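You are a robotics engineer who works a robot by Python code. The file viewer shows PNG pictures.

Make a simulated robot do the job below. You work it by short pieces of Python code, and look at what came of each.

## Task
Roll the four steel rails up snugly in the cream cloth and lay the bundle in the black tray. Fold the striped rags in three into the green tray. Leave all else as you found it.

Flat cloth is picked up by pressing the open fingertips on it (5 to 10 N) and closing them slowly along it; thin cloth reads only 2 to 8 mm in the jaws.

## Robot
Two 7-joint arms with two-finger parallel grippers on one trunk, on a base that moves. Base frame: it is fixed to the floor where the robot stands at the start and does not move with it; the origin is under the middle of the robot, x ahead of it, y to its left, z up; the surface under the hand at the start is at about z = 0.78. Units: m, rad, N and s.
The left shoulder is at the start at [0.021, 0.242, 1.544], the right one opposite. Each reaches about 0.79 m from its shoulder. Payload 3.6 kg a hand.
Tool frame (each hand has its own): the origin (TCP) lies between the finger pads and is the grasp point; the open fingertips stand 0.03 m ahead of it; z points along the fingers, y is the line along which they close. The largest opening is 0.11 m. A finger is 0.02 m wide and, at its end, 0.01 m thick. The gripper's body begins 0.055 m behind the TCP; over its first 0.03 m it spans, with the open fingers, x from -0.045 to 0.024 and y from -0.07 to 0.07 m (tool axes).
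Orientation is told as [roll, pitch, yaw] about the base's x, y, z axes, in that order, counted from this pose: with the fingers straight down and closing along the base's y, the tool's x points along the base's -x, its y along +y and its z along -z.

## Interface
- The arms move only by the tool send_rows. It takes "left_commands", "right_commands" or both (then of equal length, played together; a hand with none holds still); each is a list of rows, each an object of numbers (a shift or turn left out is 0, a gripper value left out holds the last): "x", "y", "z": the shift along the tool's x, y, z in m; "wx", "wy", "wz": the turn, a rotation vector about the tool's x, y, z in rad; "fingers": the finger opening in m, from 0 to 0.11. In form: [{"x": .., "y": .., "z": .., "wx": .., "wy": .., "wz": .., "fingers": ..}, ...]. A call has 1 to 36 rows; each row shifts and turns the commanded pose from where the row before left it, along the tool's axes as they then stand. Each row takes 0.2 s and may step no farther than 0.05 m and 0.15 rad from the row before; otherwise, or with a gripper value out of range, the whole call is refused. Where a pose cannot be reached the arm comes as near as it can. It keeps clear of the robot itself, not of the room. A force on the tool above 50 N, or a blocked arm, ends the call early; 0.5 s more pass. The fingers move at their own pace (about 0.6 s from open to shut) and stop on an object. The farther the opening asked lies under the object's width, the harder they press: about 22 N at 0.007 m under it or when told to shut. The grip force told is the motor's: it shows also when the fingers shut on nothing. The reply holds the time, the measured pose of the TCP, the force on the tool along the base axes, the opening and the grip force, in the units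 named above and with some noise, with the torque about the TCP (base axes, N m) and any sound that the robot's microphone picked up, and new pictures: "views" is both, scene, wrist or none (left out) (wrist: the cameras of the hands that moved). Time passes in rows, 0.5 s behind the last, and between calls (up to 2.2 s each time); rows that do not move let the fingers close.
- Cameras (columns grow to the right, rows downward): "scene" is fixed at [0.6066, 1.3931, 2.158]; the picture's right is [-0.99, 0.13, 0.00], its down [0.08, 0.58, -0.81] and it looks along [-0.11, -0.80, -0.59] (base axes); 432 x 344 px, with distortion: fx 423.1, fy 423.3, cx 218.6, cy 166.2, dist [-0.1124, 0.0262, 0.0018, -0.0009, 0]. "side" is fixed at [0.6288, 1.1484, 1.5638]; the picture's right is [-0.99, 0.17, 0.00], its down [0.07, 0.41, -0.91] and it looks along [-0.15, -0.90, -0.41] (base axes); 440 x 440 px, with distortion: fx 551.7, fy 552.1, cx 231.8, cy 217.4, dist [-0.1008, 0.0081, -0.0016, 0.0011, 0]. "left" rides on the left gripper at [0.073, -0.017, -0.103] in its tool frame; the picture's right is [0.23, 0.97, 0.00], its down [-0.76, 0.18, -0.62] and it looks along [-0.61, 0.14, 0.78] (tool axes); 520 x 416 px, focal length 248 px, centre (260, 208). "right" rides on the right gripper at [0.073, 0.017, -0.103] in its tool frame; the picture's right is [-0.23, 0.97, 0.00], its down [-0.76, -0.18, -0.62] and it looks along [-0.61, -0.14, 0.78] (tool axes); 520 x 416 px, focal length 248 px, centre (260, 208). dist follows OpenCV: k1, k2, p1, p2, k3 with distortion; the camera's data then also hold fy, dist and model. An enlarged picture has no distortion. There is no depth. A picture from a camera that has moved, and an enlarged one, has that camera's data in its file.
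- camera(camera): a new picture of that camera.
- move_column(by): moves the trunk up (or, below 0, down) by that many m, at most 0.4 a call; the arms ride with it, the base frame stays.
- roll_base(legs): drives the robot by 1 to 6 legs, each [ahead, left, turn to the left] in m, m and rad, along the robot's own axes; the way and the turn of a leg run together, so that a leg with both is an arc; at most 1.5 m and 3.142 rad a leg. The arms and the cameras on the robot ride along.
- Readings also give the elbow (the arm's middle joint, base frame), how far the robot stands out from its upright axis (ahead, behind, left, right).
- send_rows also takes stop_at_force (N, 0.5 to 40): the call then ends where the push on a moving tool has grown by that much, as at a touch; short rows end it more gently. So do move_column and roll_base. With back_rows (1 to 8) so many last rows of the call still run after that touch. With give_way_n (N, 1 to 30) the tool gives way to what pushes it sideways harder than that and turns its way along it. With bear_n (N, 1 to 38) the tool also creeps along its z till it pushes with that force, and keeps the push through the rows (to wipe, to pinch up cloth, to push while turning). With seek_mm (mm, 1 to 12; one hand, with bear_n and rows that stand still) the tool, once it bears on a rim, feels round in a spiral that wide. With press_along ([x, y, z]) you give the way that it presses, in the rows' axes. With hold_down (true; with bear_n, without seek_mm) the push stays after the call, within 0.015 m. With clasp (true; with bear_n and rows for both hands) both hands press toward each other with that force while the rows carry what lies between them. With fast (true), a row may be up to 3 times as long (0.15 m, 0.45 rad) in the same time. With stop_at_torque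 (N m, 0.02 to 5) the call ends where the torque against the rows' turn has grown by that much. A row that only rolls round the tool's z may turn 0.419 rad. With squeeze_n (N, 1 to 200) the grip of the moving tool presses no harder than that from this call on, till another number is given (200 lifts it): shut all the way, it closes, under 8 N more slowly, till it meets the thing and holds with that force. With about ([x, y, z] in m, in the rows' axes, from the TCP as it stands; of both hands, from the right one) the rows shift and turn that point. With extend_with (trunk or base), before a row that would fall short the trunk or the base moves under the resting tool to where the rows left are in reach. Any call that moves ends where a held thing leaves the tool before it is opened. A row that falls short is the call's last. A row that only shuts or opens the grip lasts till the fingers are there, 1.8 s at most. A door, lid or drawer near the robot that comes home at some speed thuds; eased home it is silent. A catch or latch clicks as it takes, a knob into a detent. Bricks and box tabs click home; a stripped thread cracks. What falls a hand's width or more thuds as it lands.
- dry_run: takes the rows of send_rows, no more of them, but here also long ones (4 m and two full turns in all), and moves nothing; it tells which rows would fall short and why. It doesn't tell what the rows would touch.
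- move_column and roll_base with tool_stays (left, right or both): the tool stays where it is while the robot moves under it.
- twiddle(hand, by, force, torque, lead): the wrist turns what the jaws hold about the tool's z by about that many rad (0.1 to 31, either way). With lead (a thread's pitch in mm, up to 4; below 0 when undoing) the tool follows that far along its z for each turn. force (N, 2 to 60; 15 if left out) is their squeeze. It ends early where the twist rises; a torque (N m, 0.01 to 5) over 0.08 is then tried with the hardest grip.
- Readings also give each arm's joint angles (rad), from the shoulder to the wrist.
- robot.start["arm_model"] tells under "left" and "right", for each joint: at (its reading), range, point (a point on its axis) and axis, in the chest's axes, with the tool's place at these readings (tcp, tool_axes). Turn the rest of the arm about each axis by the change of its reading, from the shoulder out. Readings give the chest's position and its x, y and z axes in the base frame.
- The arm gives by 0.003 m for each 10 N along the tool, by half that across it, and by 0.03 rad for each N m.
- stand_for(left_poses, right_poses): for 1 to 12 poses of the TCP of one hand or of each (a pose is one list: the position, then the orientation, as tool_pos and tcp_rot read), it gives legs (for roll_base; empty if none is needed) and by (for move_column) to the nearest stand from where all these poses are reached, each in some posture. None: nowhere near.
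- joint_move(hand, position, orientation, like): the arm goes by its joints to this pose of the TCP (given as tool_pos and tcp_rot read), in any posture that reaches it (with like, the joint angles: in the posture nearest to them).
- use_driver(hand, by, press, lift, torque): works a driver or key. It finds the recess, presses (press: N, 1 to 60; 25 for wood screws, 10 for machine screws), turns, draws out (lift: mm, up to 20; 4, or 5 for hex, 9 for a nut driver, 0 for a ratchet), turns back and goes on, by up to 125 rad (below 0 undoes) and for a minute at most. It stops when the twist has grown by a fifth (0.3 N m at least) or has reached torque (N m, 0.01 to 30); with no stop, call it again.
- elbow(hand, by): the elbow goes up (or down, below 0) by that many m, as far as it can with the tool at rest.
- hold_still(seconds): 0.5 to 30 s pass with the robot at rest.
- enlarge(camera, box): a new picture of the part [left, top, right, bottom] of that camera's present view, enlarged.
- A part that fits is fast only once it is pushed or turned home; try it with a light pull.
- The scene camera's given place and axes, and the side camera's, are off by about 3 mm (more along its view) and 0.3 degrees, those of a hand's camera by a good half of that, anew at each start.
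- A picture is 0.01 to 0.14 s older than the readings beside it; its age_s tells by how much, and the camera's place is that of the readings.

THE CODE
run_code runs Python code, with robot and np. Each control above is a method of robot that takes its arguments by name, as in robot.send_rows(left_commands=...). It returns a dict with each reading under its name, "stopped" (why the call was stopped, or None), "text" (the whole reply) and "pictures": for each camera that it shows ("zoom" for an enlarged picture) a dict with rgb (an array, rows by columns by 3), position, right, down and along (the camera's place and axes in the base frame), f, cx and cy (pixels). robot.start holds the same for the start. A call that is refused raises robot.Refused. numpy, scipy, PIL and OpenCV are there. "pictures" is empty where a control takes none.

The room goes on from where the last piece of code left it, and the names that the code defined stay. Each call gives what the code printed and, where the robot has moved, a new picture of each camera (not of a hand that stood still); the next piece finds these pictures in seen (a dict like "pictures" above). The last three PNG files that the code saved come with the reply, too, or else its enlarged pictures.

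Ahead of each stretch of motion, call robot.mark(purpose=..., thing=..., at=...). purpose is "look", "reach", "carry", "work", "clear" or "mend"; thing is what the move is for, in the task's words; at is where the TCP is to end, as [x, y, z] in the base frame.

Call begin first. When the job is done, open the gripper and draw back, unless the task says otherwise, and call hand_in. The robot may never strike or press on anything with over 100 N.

Request:
begin()

```text
The code runs in /workdir/runs/start0.
t: 0.0
left_tool_pos: [0.2813, -0.0387, 1.034]
left_tcp_rot: [0.01, 0.004, 0.0]
left_wrist_force: [0.0, 0.0, 0.0]
left_ft_torque: [0.0, 0.0, 0.0]
left_gripper_width: 0.1099
left_gripper_force: 0.0
left_joint angles: [0.265, -0.068, -0.988, 1.382, 0.81, -1.944, 1.613]
left_elbow: [0.117, 0.196, 1.249]
right_tool_pos: [0.3279, -0.3411, 1.0358]
right_tcp_rot: [0.0, 0.005, 0.004]
right_wrist_force: [0.0, 0.0, 0.0]
right_ft_torque: [0.0, 0.0, 0.0]
right_gripper_width: 0.1099
right_gripper_force: 0.1
right_joint angles: [0.469, 0.963, -1.145, 1.635, 1.292, -1.309, 1.056]
right_elbow: [0.122, -0.483, 1.371]
trunk travel left (down, up): [-0.657, 0.106]
robot x, y, heading: [-0.0009, -0.0037, 0.001]
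stands out: [0.39, 0.27, 0.3, 0.56]
chest position: [0.0013, -0.0002, 1.544]
chest axes: [[1.0, 0.0, -0.0029], [0.0, 1.0, 0.0002], [0.0029, -0.0002, 1.0]]
at 0 s; pictures: scene, right, left, side
```

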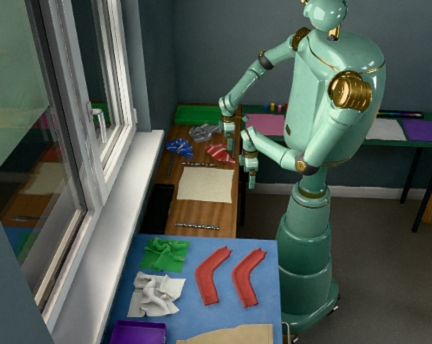

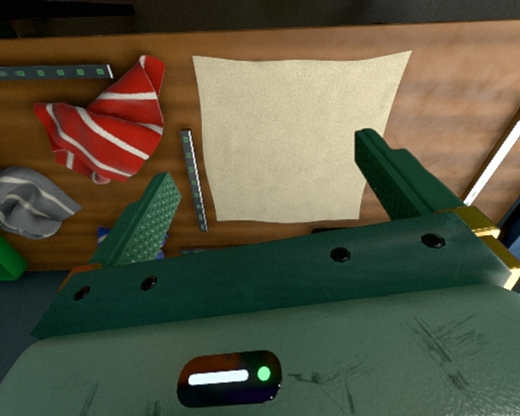

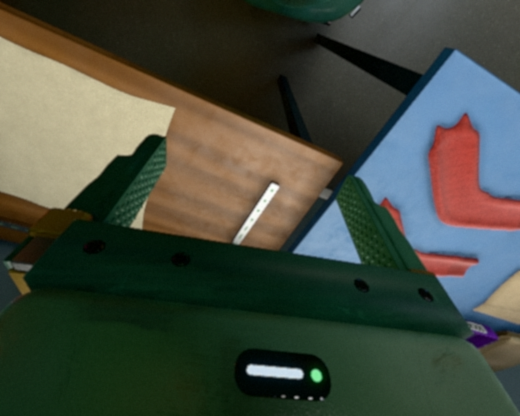

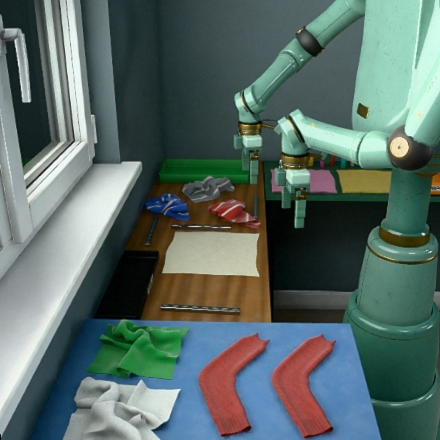

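```python
import numpy as np, cv2
from PIL import Image
print(robot.start.keys())
for k,v in robot.start['pictures'].items():
    print(k,{a:(b if a!='rgb' else b.shape) for a,b in v.items()})
print(robot.start['arm_model'])
r=robot.enlarge(camera='side',box=[90,140,290,340])
z=r['pictures']['zoom']; print({a:(b if a!='rgb' else b.shape) for a,b in z.items()})
Image.fromarray(z['rgb']).save('a.png')
r=robot.enlarge(camera='scene',box=[130,95,280,245])
z=r['pictures']['zoom']; print({a:(b if a!='rgb' else b.shape) for a,b in z.items()})
Image.fromarray(z['rgb']).save('b.png')
```

```text
dict_keys(['stopped', 'text', 't', 'left_tool_pos', 'left_tcp_rot', 'left_wrist_force', 'left_ft_torque', 'left_gripper_width', 'left_gripper_force', 'left_joint angles', 'left_elbow', 'right_tool_pos', 'right_tcp_rot', 'right_wrist_force', 'right_ft_torque', 'right_gripper_width', 'right_gripper_force', 'right_joint angles', 'right_elbow', 'trunk travel left (down, up)', 'robot x, y, heading', 'stands out', 'chest position', 'chest axes', 'pictures', 'arm_model'])
scene {'position': array([0.6066, 1.3931, 2.158 ]), 'right': array([-0.9909,  0.1347,  0.    ]), 'down': array([ 0.0795,  0.585 , -0.8071]), 'along': array([-0.1087, -0.7997, -0.5904]), 'f': 423.1, 'cx': 218.6, 'cy': 166.2, 'fy': 423.3, 'dist': array([-0.1124,  0.0262,  0.0018, -0.0009,  0.    ]), 'model': 'radial', 'age_s': 0.033, 'rgb': (344, 432, 3)}
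right {'position': array([ 0.256 , -0.3249,  1.1387]), 'right': array([ 0.2252,  0.9743, -0.0012]), 'down': array([ 0.7647, -0.1761,  0.6199]), 'along': array([ 0.6037, -0.1405, -0.7847]), 'f': 248.1, 'cx': 260.0, 'cy': 208.0, 'age_s': 0.035, 'rgb': (416, 520, 3)}
left {'position': array([ 0.2079, -0.0574,  1.137 ]), 'right': array([-0.2259,  0.9741,  0.0112]), 'down': array([0.7633, 0.1699, 0.6232]), 'along': array([ 0.6052,  0.1493, -0.7819]), 'f': 248.1, 'cx': 260.0, 'cy': 208.0, 'age_s': 0.025, 'rgb': (416, 520, 3)}
side {'position': array([0.6288, 1.1484, 1.5638]), 'right': array([-0.9859,  0.1671,  0.    ]), 'down': array([ 0.069 ,  0.407 , -0.9108]), 'along': array([-0.1522, -0.898 , -0.4129]), 'f': 551.7, 'cx': 231.8, 'cy': 217.4, 'fy': 552.1, 'dist': array([-0.1008,  0.0081, -0.0016,  0.0011,  0.    ]), 'model': 'radial', 'age_s': 0.028, 'rgb': (440, 440, 3)}
{'left': {'at': [0.26459, -0.06842, -0.98733, 1.38213, 0.80983, -1.9443, 1.61286], 'range': [[-1.15192, 2.96706], [-0.40143, 2.56563], [-2.56563, 2.56563], [0.03491, 2.51327], [-2.86234, 2.86234], [-2.86234, 2.86234], [-3.00197, 3.00197]], 'point': [[0.0196, 0.174, 0.0002], [0.0196, 0.242, 0.0002], [0.044, 0.2356, -0.0899], [0.1161, 0.1964, -0.2944], [0.1721, 0.1224, -0.3217], [0.2811, -0.0403, -0.3187], [0.2811, -0.0397, -0.3737]], 'axis': [[0.0, -1.0, 0.0002], [0.9651, 0.0001, 0.2618], [-0.2612, 0.0686, 0.9629], [-0.8153, -0.5497, -0.182], [-0.5566, 0.8306, -0.0153], [-0.8654, 0.0315, 0.5002], [-0.0004, -0.01, 1.0]], 'slides': [False, False, False, False, False, False, False], 'tcp': [0.2812, -0.0384, -0.5087], 'tool_axes': [[-1.0, 0.0, -0.0004], [0.0, 1.0, 0.01], [0.0004, 0.01, -1.0]]}, 'right': {'at': [0.46949, 0.9629, -1.14546, 1.6352, 1.29067, -1.30812, 1.05627], 'range': [[-1.15192, 2.96706], [-0.40143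, 2.56563], [-2.56563, 2.56563], [0.03491, 2.51327], [-2.86234, 2.86234], [-2.86234, 2.86234], [-3.00197, 3.00197]], 'point': [[0.0196, -0.1734, 0.0003], [0.0196, -0.2414, 0.0003], [0.0438, -0.3182, -0.0474], [0.1209, -0.4824, -0.1725], [0.1931, -0.4526, -0.2294], [0.3279, -0.3405, -0.3168], [0.3278, -0.3406, -0.3718]], 'axis': [[0.0, -1.0, 0.0002], [-0.8917, -0.0001, -0.4527], [0.2585, -0.8209, -0.5091], [0.659, -0.2355, 0.7144], [0.6882, 0.572, -0.4463], [0.7545, -0.4241, -0.5008], [-0.0013, -0.0009, -1.0]], 'slides': [False, False, False, False, False, False, False], 'tcp': [0.3277, -0.3407, -0.5068], 'tool_axes': [[-1.0, -0.0032, 0.0014], [-0.0032, 1.0, -0.0009], [-0.0013, -0.0009, -1.0]]}}
{'position': array([0.6288, 1.1484, 1.5638]), 'right': array([-0.9859,  0.1671,  0.    ]), 'down': array([ 0.069 ,  0.407 , -0.9108]), 'along': array([-0.1522, -0.898 , -0.4129]), 'f': 1199.5, 'cx': 312.5, 'cy': 169.6, 'age_s': 0.028, 'rgb': (440, 440, 3)}
{'position': array([0.6066, 1.3931, 2.158 ]), 'right': array([-0.9909,  0.1347,  0.    ]), 'down': array([ 0.0795,  0.585 , -0.8071]), 'along': array([-0.1087, -0.7997, -0.5904]), 'f': 960.2, 'cx': 247.1, 'cy': 162.9, 'age_s': 0.033, 'rgb': (343, 432, 3)}
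at 0 s; pictures: a.png, b.png
```

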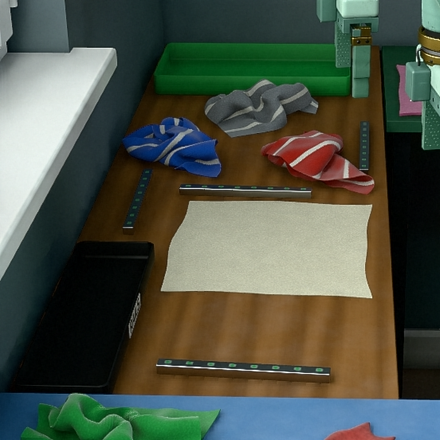

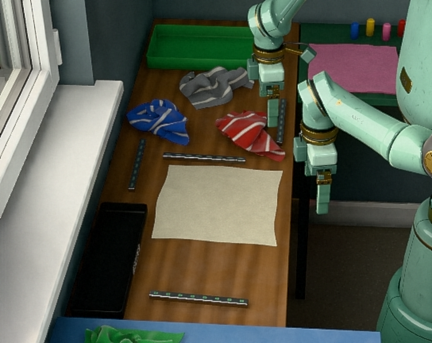

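```python
def proj(c,P):
    P=np.asarray(P,float); d=P-c['position']
    x=d@c['right']; y=d@c['down']; z=d@c['along']
    x=x/z; y=y/z
    if 'dist' in c and c['dist'] is not None:
        k1,k2,p1,p2,k3=c['dist']; r2=x*x+y*y
        rad=1+k1*r2+k2*r2*r2+k3*r2**3
        x,y=x*rad+2*p1*x*y+p2*(r2+2*x*x), y*rad+p1*(r2+2*y*y)+2*p2*x*y
    return np.stack([c['cx']+c['f']*x, c['cy']+c.get('fy',c['f'])*y],-1), z
def ray(c,u,v):
    x=(u-c['cx'])/c['f']; y=(v-c['cy'])/c.get('fy',c['f'])
    if 'dist' in c and c['dist'] is not None:
        K=np.array([[c['f'],0,c['cx']],[0,c.get('fy',c['f']),c['cy']],[0,0,1]])
        x,y=cv2.undistortPoints(np.array([[[u,v]]],float),K,np.array(c['dist']))[0,0]
    d=x*c['right']+y*c['down']+c['along']
    return d/np.linalg.norm(d)
def onz(c,u,v,z):
    d=ray(c,u,v); return c['position']+d*(z-c['position'][2])/d[2]
def tri(*obs):
    A=np.zeros((3,3));b=np.zeros(3)
    for c,u,v in obs:
        d=ray(c,u,v);M=np.eye(3)-np.outer(d,d);A+=M;b+=M@c['position']
    p=np.linalg.solve(A,b)
    return p,[np.linalg.norm(np.cross(p-c['position'],ray(c,u,v))) for c,u,v in obs]
def ortho(c,z=0.78,xr=(0.2,0.8),yr=(-1.15,0.2),s=1000,grid=0.05,interp=cv2.INTER_CUBIC):
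    # picture: up = +x, left = +y
    xs=xr[1]-np.arange(int(round((xr[1]-xr[0])*s)))/s
    ys=yr[1]-np.arange(int(round((yr[1]-yr[0])*s)))/s
    X,Y=np.meshgrid(xs,ys,indexing='ij')
    uv,dep=proj(c,np.stack([X,Y,np.full_like(X,z)],-1))
    uv[dep<0.01]=-10
    im=cv2.remap(c['rgb'],uv[...,0].astype(np.float32),uv[...,1].astype(np.float32),interp)
    if grid:
        ov=im.copy()
        for x in np.arange(np.ceil(xr[0]/grid-1e-6)*grid,xr[1]+1e-6,grid):
            r=int(round((xr[1]-x)*s)); cv2.line(ov,(0,r),(im.shape[1],r),(0,255,255),1)
        for y in np.arange(np.ceil(yr[0]/grid-1e-6)*grid,yr[1]+1e-6,grid):
            r=int(round((yr[1]-y)*s)); cv2.line(ov,(r,0),(r,im.shape[0]),(0,255,255),1)
        im=cv2.addWeighted(im,0.75,ov,0.25,0)
        for x in np.arange(np.ceil(xr[0]/grid-1e-6)*grid,xr[1]+1e-6,grid):
            r=int(round((xr[1]-x)*s)); cv2.putText(im,'%.2f'%x,(0,r-2),0,0.38,(255,255,0),1,cv2.LINE_AA)
        for y in np.arange(np.ceil(yr[0]/grid-1e-6)*grid,yr[1]+1e-6,grid):
            r=int(round((yr[1]-y)*s)); cv2.putText(im,'%.2f'%y,(r-18,12),0,0.38,(255,255,0),1,cv2.LINE_AA)
    return im
def save(im,n): Image.fromarray(im).save(n)
def zoom(cam,box):
    return robot.enlarge(camera=cam,box=[int(b) for b in box])['pictures']['zoom']
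S0=robot.start['pictures']
zs=zoom('side',[90,140,290,340]); zc=zoom('scene',[130,95,280,245])
save(ortho(zs,yr=(-1.3,0.15),xr=(0.2,0.85)),'a.png'); save(ortho(zc,yr=(-1.3,0.15),xr=(0.2,0.85)),'b.png'); save(ortho(S0['right'],yr=(-1.3,0.15),xr=(0.2,0.85)),'c.png')
```

```text
at 0 s; pictures: a.png, b.png, c.png
```

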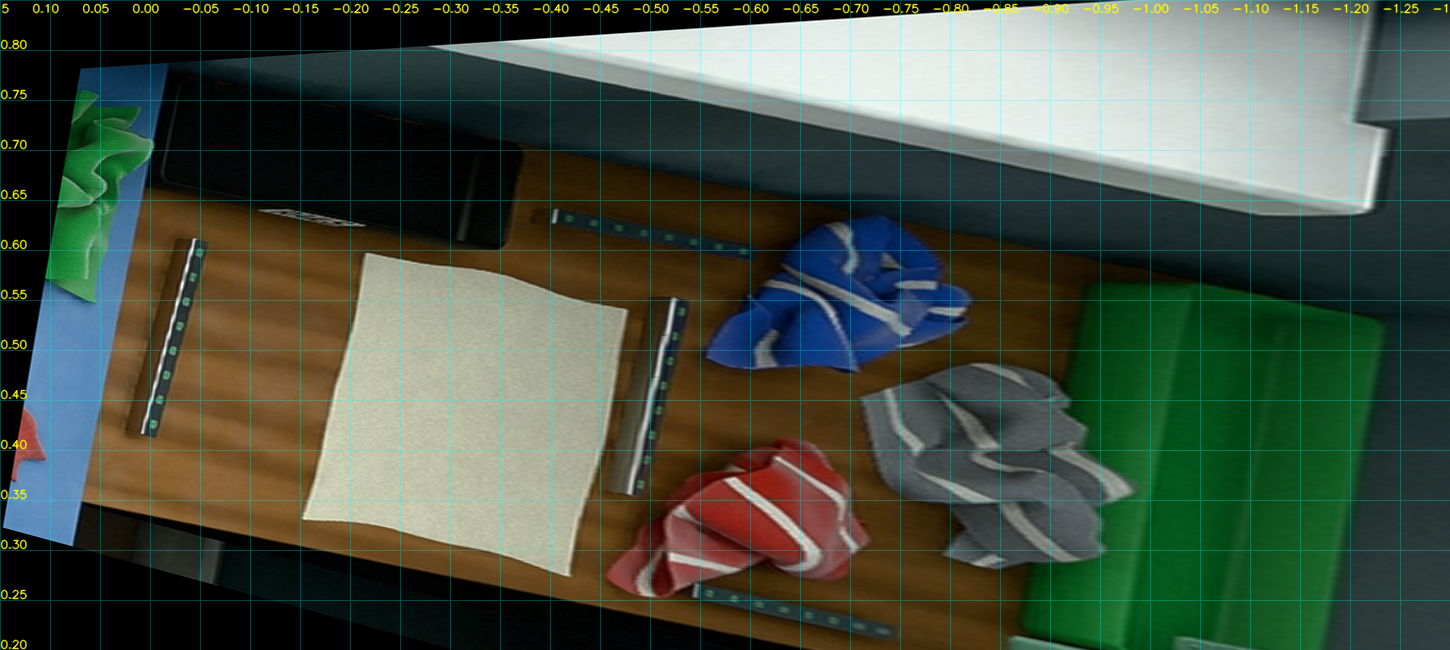

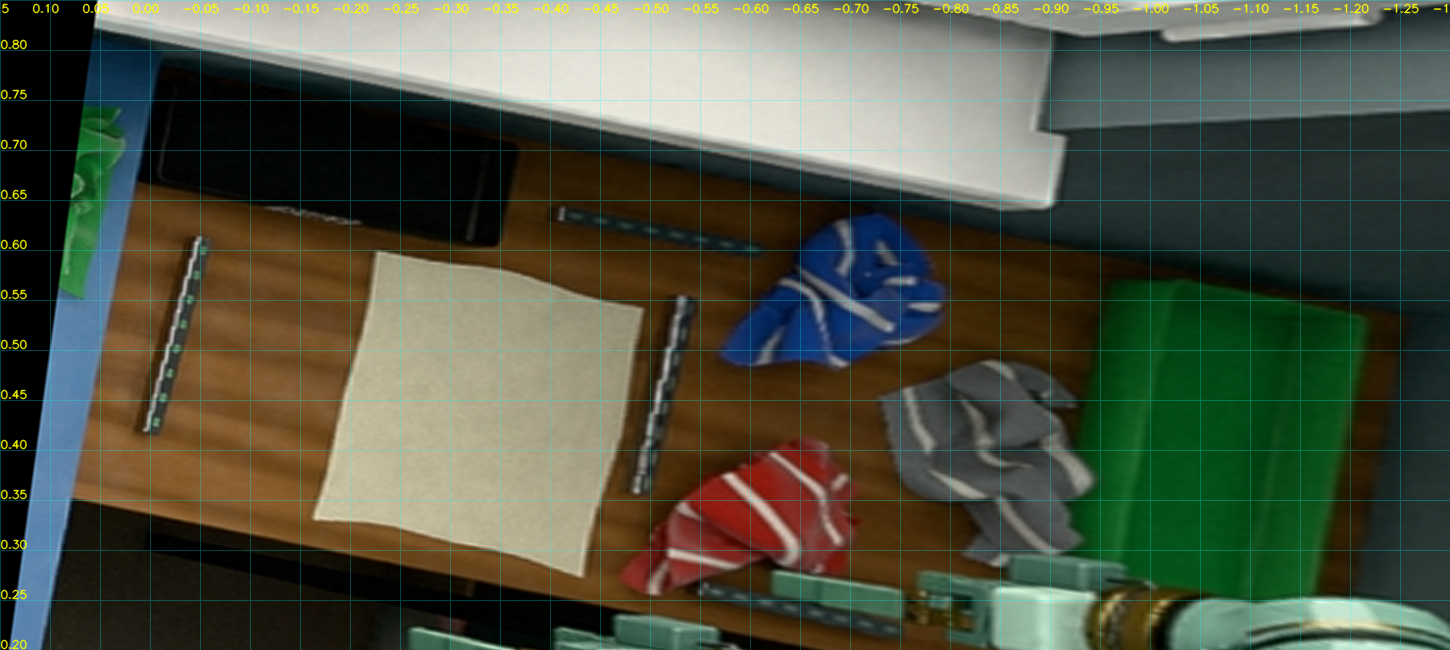

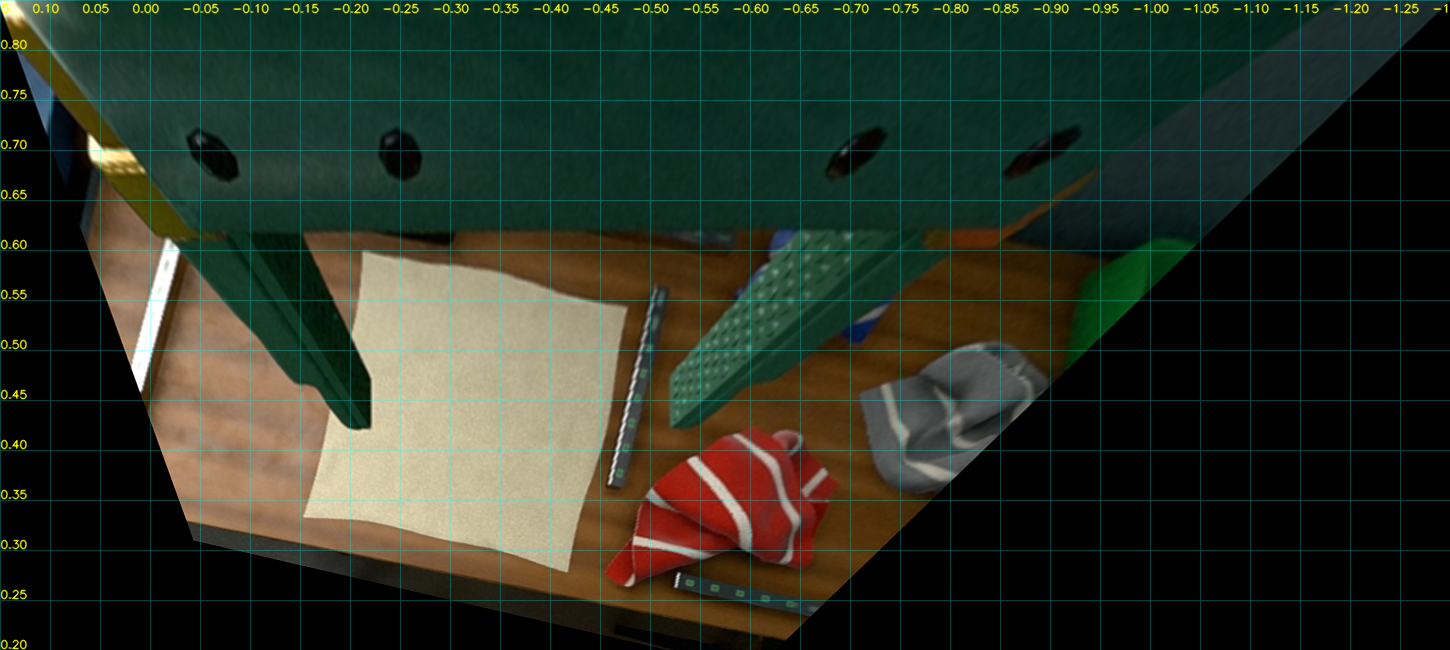

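```python
z1=zoom('side',[150,270,250,370]); z2=zoom('side',[135,165,215,245]); z3=zoom('side',[190,165,270,245])
up=lambda z,k=2: cv2.resize(z['rgb'],None,fx=k,fy=k,interpolation=cv2.INTER_CUBIC)
save(up(z1),'a.png'); save(up(z2),'b.png'); save(up(z3),'c.png')
```

```text
at 0 s; pictures: a.png, b.png, c.png
```

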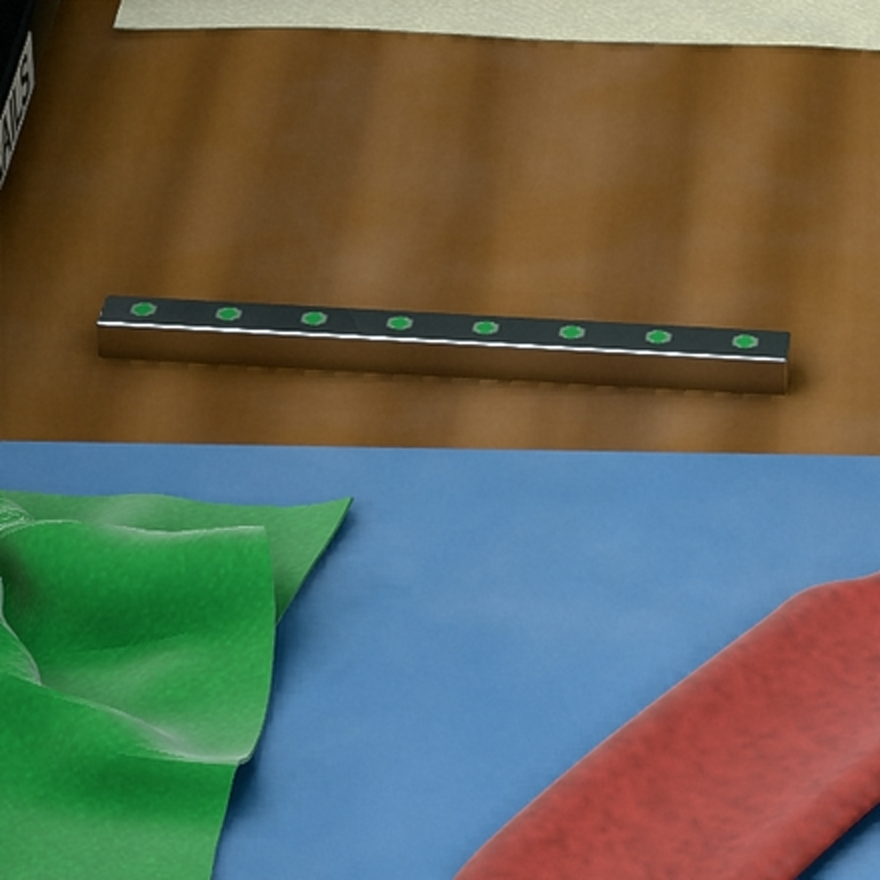

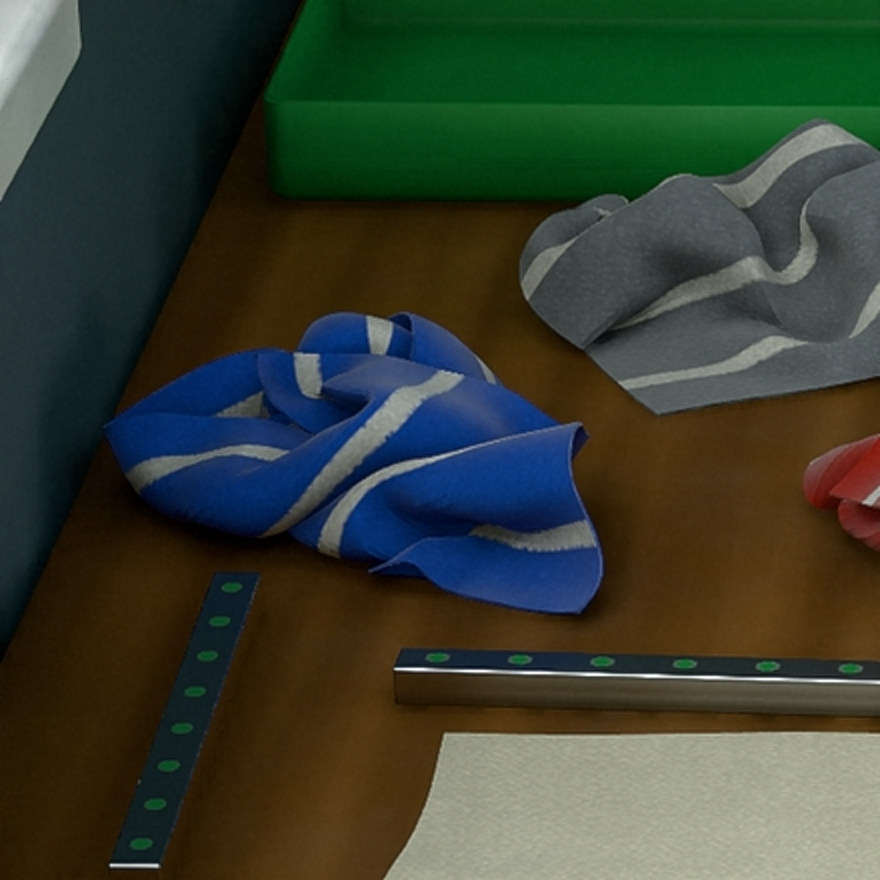

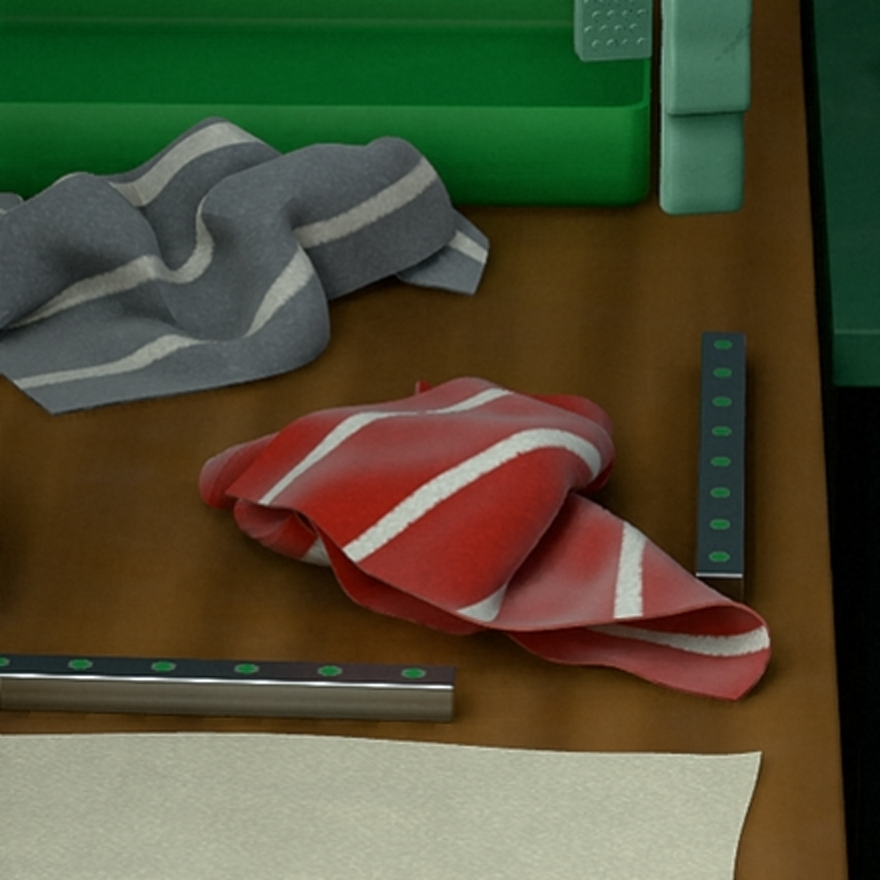

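```python
z4=zoom('right',[0,30,220,206]); z5=zoom('right',[140,110,300,270]); z6=zoom('left',[190,150,330,262])
save(up(z4),'a.png'); save(up(z5),'b.png'); save(up(z6),'c.png')
```

```text
at 0 s; pictures: a.png, b.png, c.png
```

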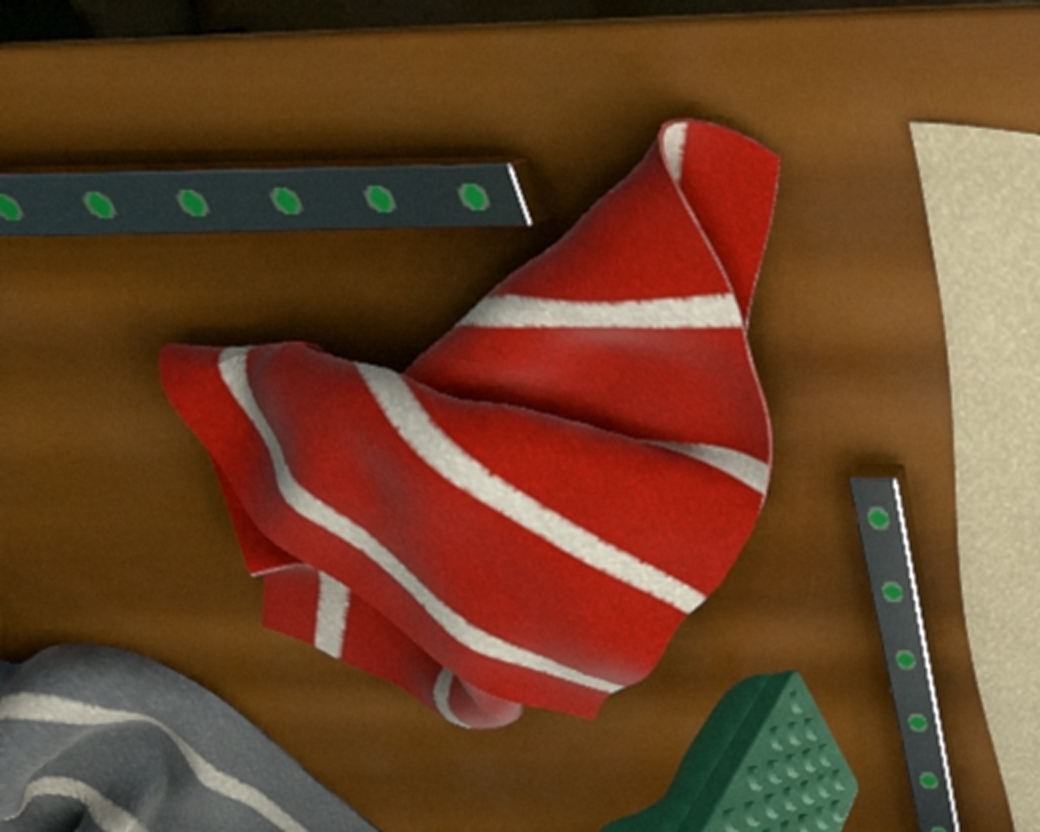

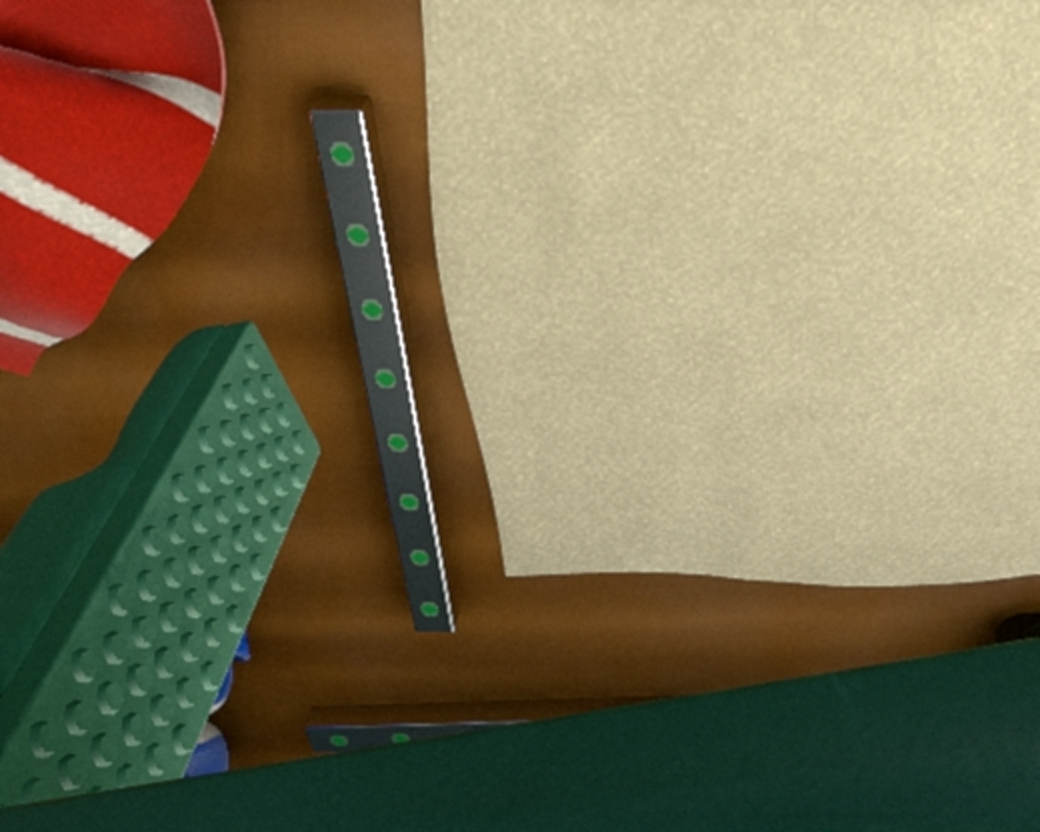

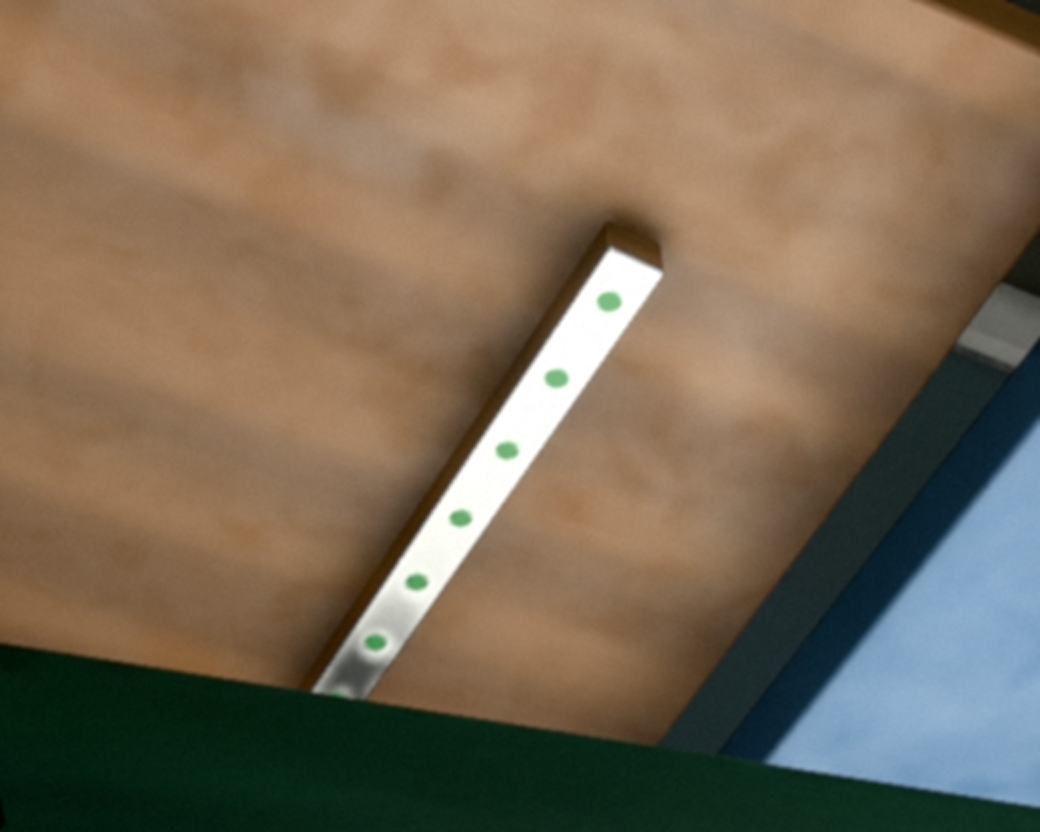

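```python
np.set_printoptions(precision=4,suppress=True)
def T2(*o): return tri(*[(c,u/2,v/2) for c,u,v in o])
print('r1 near',T2((z1,744,342),(z6,609,301)))
print('r1 6th',T2((z1,314,318),(z6,375,642)))
print('r2 near',T2((z3,413,673),(z5,342,153)))
print('r2 far',T2((z2,437,658),(z5,429,609)))
print('r3 right',T2((z2,232,588),(z5,338,740)))
print('r4 left',T2((z3,719,556),(z4,473,196)))
print('cloth B',T2((z2,443,733),(z5,506,576)))
print('cloth C',T2((z3,762,751),(z4,909,122)))
for zt in (0.789,0.792):
  print(zt)
  print('r1',onz(z1,143/2,310/2,zt),onz(z1,744/2,342/2,zt))
  print('r2',onz(z5,342/2,153/2,zt),onz(z5,429/2,609/2,zt))
  print('r3',onz(z2,141/2,844/2,zt),onz(z2,232/2,588/2,zt))
  print('r4',onz(z3,719/2,556/2,zt),onz(z3,722/2,344/2,zt))
print('rail width',np.linalg.norm(onz(z3,696/2,575/2,.79)-onz(z3,743/2,575/2,.79)), np.linalg.norm(onz(z6,610/2,248/2,.79)-onz(z6,662/2,272/2,.79)))
# rail height from z1 front face
p=onz(z1,787/2,359/2,0.791); 
for h in (0.008,0.01,0.012,0.014): print(h,proj(z1,p-[0,0,h])[0]*2)
z7=zoom('side',[85,240,175,330]); z8=zoom('scene',[130,175,190,245]); z9=zoom('side',[150,130,270,210])
g=lambda im: (255*(im/255.)**0.5).astype(np.uint8)
save(g(up(z7)),'a.png'); save(g(up(z8)),'b.png'); save(up(z9),'c.png')
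```

```text
r1 near (array([0.4309, 0.0193, 0.795 ]), [np.float64(0.0009747504179231058), np.float64(0.000974750417922958)])
r1 6th (array([ 0.5499, -0.013 ,  0.7945]), [np.float64(2.561693481055845e-05), np.float64(2.561693481061512e-05)])
r2 near (array([ 0.3716, -0.4624,  0.7936]), [np.float64(0.0018253948229192754), np.float64(0.0018253948229193589)])
r2 far (array([ 0.5408, -0.5022,  0.7932]), [np.float64(0.001194035342663971), np.float64(0.0011940353426639014)])
r3 right (array([ 0.5992, -0.5631,  0.7934]), [np.float64(0.0010324358595835573), np.float64(0.0010324358595834692)])
r4 left (array([ 0.2652, -0.5298,  0.7937]), [np.float64(0.002511878983510652), np.float64(0.0025118789835107177)])
cloth B (array([ 0.5416, -0.4748,  0.7813]), [np.float64(0.001171448353280695), np.float64(0.0011714483532806203)])
cloth C (array([ 0.2761, -0.4155,  0.7821]), [np.float64(0.002447403601728023), np.float64(0.0024474036017279347)])
0.789
r1 [ 0.5979 -0.0337  0.789 ] [0.4287 0.0116 0.789 ]
r2 [ 0.3749 -0.4652  0.789 ] [ 0.5458 -0.5052  0.789 ]
r3 [ 0.6316 -0.3989  0.789 ] [ 0.5986 -0.5707  0.789 ]
r4 [ 0.2609 -0.5381  0.789 ] [ 0.224  -0.7093  0.789 ]
0.792
r1 [ 0.598  -0.0292  0.792 ] [0.4294 0.016  0.792 ]
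r2 [ 0.3739 -0.464   0.792 ] [ 0.5433 -0.5037  0.792 ]
r3 [ 0.6315 -0.3929  0.792 ] [ 0.5987 -0.564   0.792 ]
r4 [ 0.2624 -0.5315  0.792 ] [ 0.2255 -0.7021  0.792 ]
rail width 0.014545283041910032 0.01358776866757037
0.008 [786.8008 382.8445]
0.01 [786.7594 388.7118]
0.012 [786.7181 394.5719]
0.014 [786.6768 400.4249]
at 0 s; pictures: a.png, b.png, c.png
```

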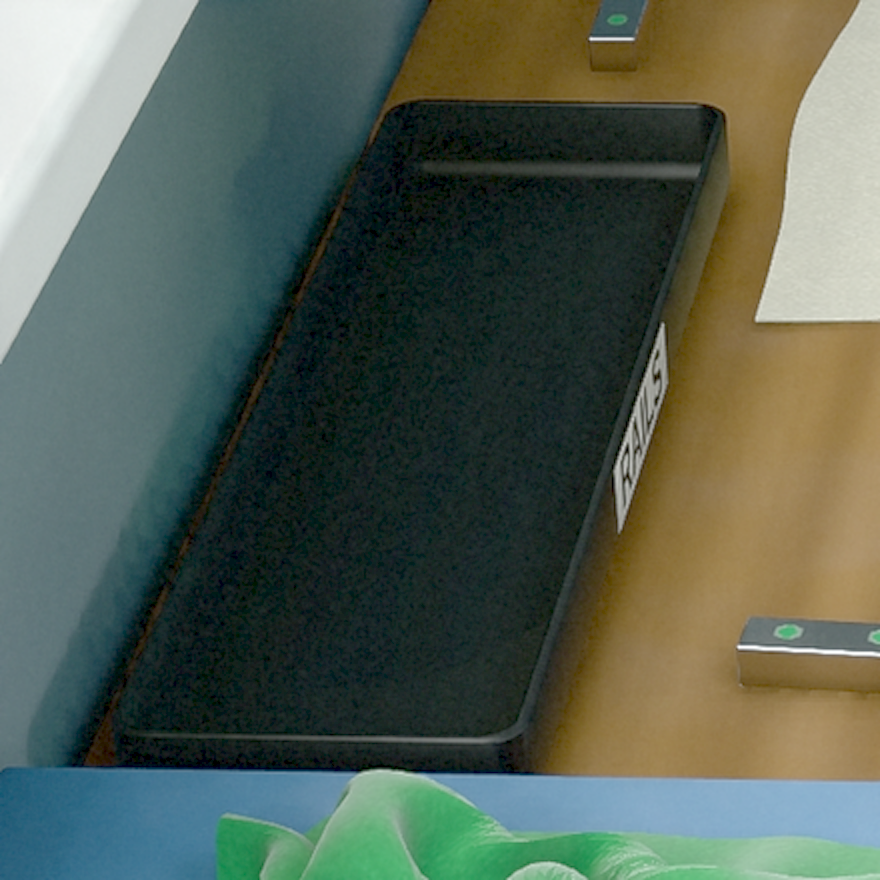

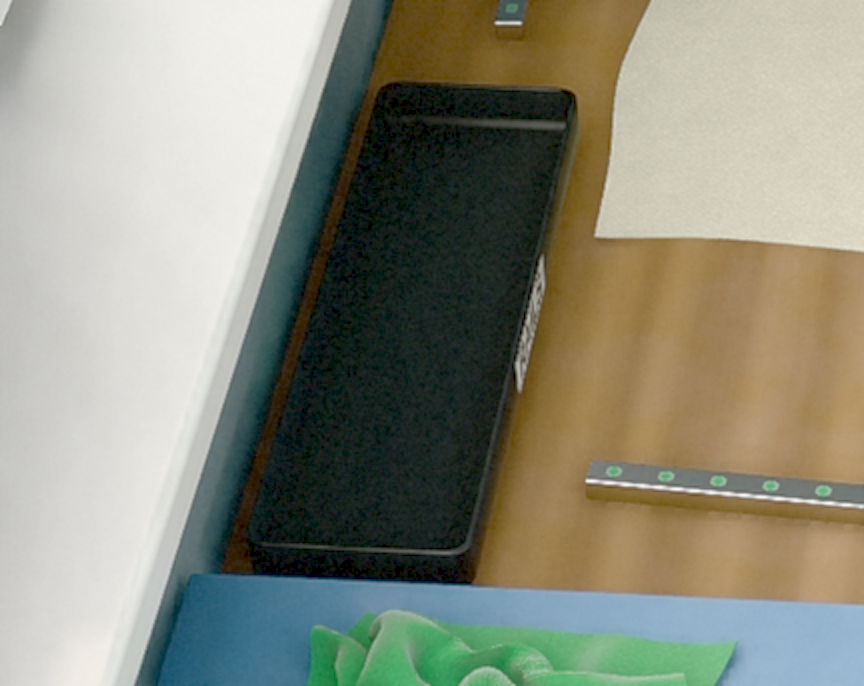

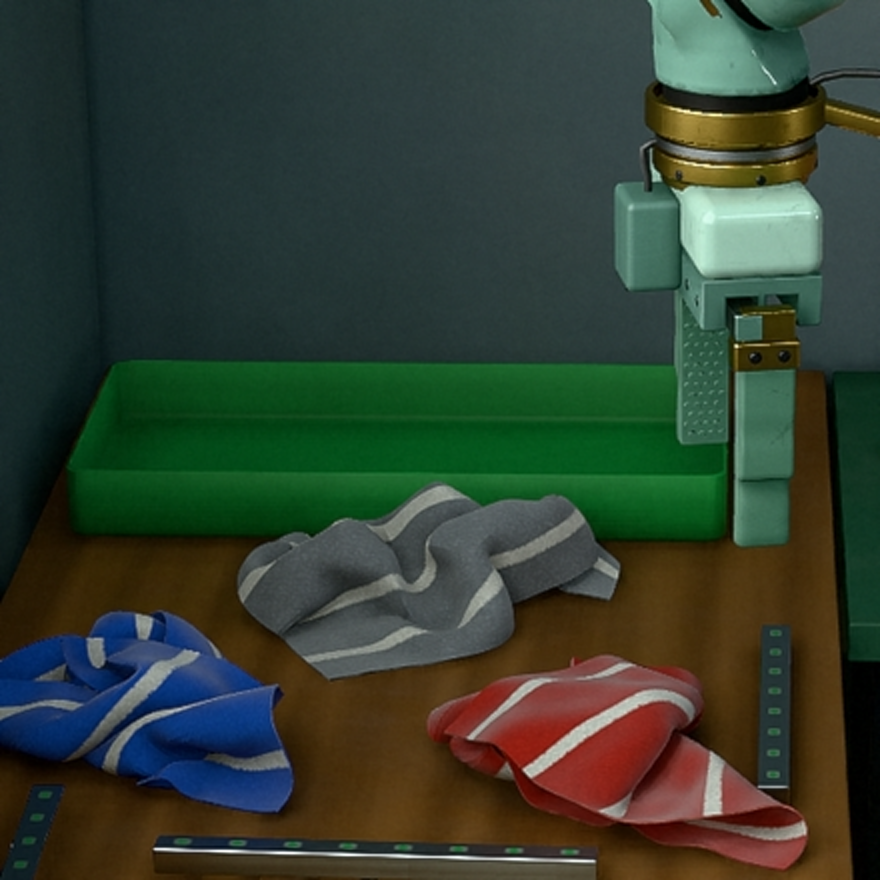

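```python
print('black rim near-left',T2((z7,520,738),(z8,466,552)))
print('black rim near-right',T2((z7,722,107),(z8,574,91)))
print('black rim far-right',T2((z7,392,103),(z8,383,85)))
print('black rim far-left',T2((z7,116,733),(z8,251,542)))
print('desk near edge',onz(z4,0,44/2,.781),onz(z4,1040/2,8/2,.781),onz(z6,920/2,0,.781), onz(z9,850/2,860/2,.781),onz(z9,822/2,375/2,.781))
print('desk far edge',onz(z7,428/2,0,.781),onz(z7,78/2,765/2,.781),onz(z9,0,598/2,.781))
print('sill',tri((zs,117,47),(zc,124,85)),tri((zs,118,63),(zc,125,96)))
print('green',tri((z9,70/2,470/2),(zc,146,57)),tri((z9,115/2,362/2),(zc,154,25)))
print('green bottom', onz(z9,75/2,535/2,.781),onz(z9,722/2,541/2,.781))
for h in (0.82,0.825,0.83): print(h,onz(z9,68/2,470/2,h),onz(z9,726/2,474/2,h),onz(z9,113/2,361/2,h))
print('blue table',tri((z7,3/2,768/2),(z8,191/2,574/2)),tri((S0['left'],452,48),(S0['side'],349,323),(S0['scene'],276,240)))
print('desk corner',onz(S0['left'],343,162,.781))
za=zoom('scene',[120,90,220,170]); zb=zoom('scene',[160,100,260,180]); save(up(za),'a.png'); save(up(zb),'b.png')
zf=zoom('side',[0,0,440,440]); save(up(zf),'c.png')
```

```text
black rim near-left (array([0.6692, 0.002 , 0.7884]), [np.float64(0.0013410610264704542), np.float64(0.0013410610264702274)])
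black rim near-right (array([ 0.6021, -0.3368,  0.787 ]), [np.float64(0.0012148131479810527), np.float64(0.001214813147981138)])
black rim far-right (array([ 0.7034, -0.3543,  0.7882]), [np.float64(0.0005813514821957328), np.float64(0.0005813514821961373)])
black rim far-left (array([ 0.7697, -0.0199,  0.7866]), [np.float64(0.0002027372439582012), np.float64(0.0002027372439583032)])
desk near edge [ 0.2108 -0.6341  0.781 ] [ 0.263  -0.3752  0.781 ] [0.3533 0.0661 0.781 ] [ 0.2423 -0.4564  0.781 ] [ 0.1062 -1.1292  0.781 ]
desk far edge [ 0.6925 -0.4398  0.781 ] [ 0.7793 -0.0156  0.781 ] [ 0.6107 -0.8436  0.781 ]
sill (array([ 0.6317, -0.4632,  1.0307]), [np.float64(0.00046770159370804204), np.float64(0.0004677015937081027)]) (array([ 0.6316, -0.4433,  1.0141]), [np.float64(0.0002278686688471424), np.float64(0.00022786866884720515)])
green (array([ 0.5686, -0.9901,  0.7975]), [np.float64(0.0023753638289064154), np.float64(0.0023753638289067017)]) (array([ 0.534 , -1.1779,  0.7972]), [np.float64(0.0037290902697970757), np.float64(0.0037290902697974526)])
green bottom [ 0.5673 -0.9304  0.781 ] [ 0.2209 -0.8624  0.781 ]
0.82 [ 0.5691 -0.9268  0.82  ] [ 0.2195 -0.8611  0.82  ] [ 0.5343 -1.1098  0.82  ]
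0.825 [ 0.5695 -0.9129  0.825 ] [ 0.2222 -0.8476  0.825 ] [ 0.5349 -1.0946  0.825 ]
0.83 [ 0.5699 -0.8989  0.83  ] [ 0.225  -0.8341  0.83  ] [ 0.5355 -1.0794  0.83  ]
blue table (array([0.7947, 0.0104, 0.7996]), [np.float64(0.0007127376807186681), np.float64(0.0007127376807186959)]) (array([0.1883, 0.1563, 0.8214]), [np.float64(0.002984431980061298), np.float64(0.002970977672182601), np.float64(0.002659016232635738)])
desk corner [0.3625 0.1193 0.781 ]
at 0 s; pictures: a.png, b.png, c.png
```

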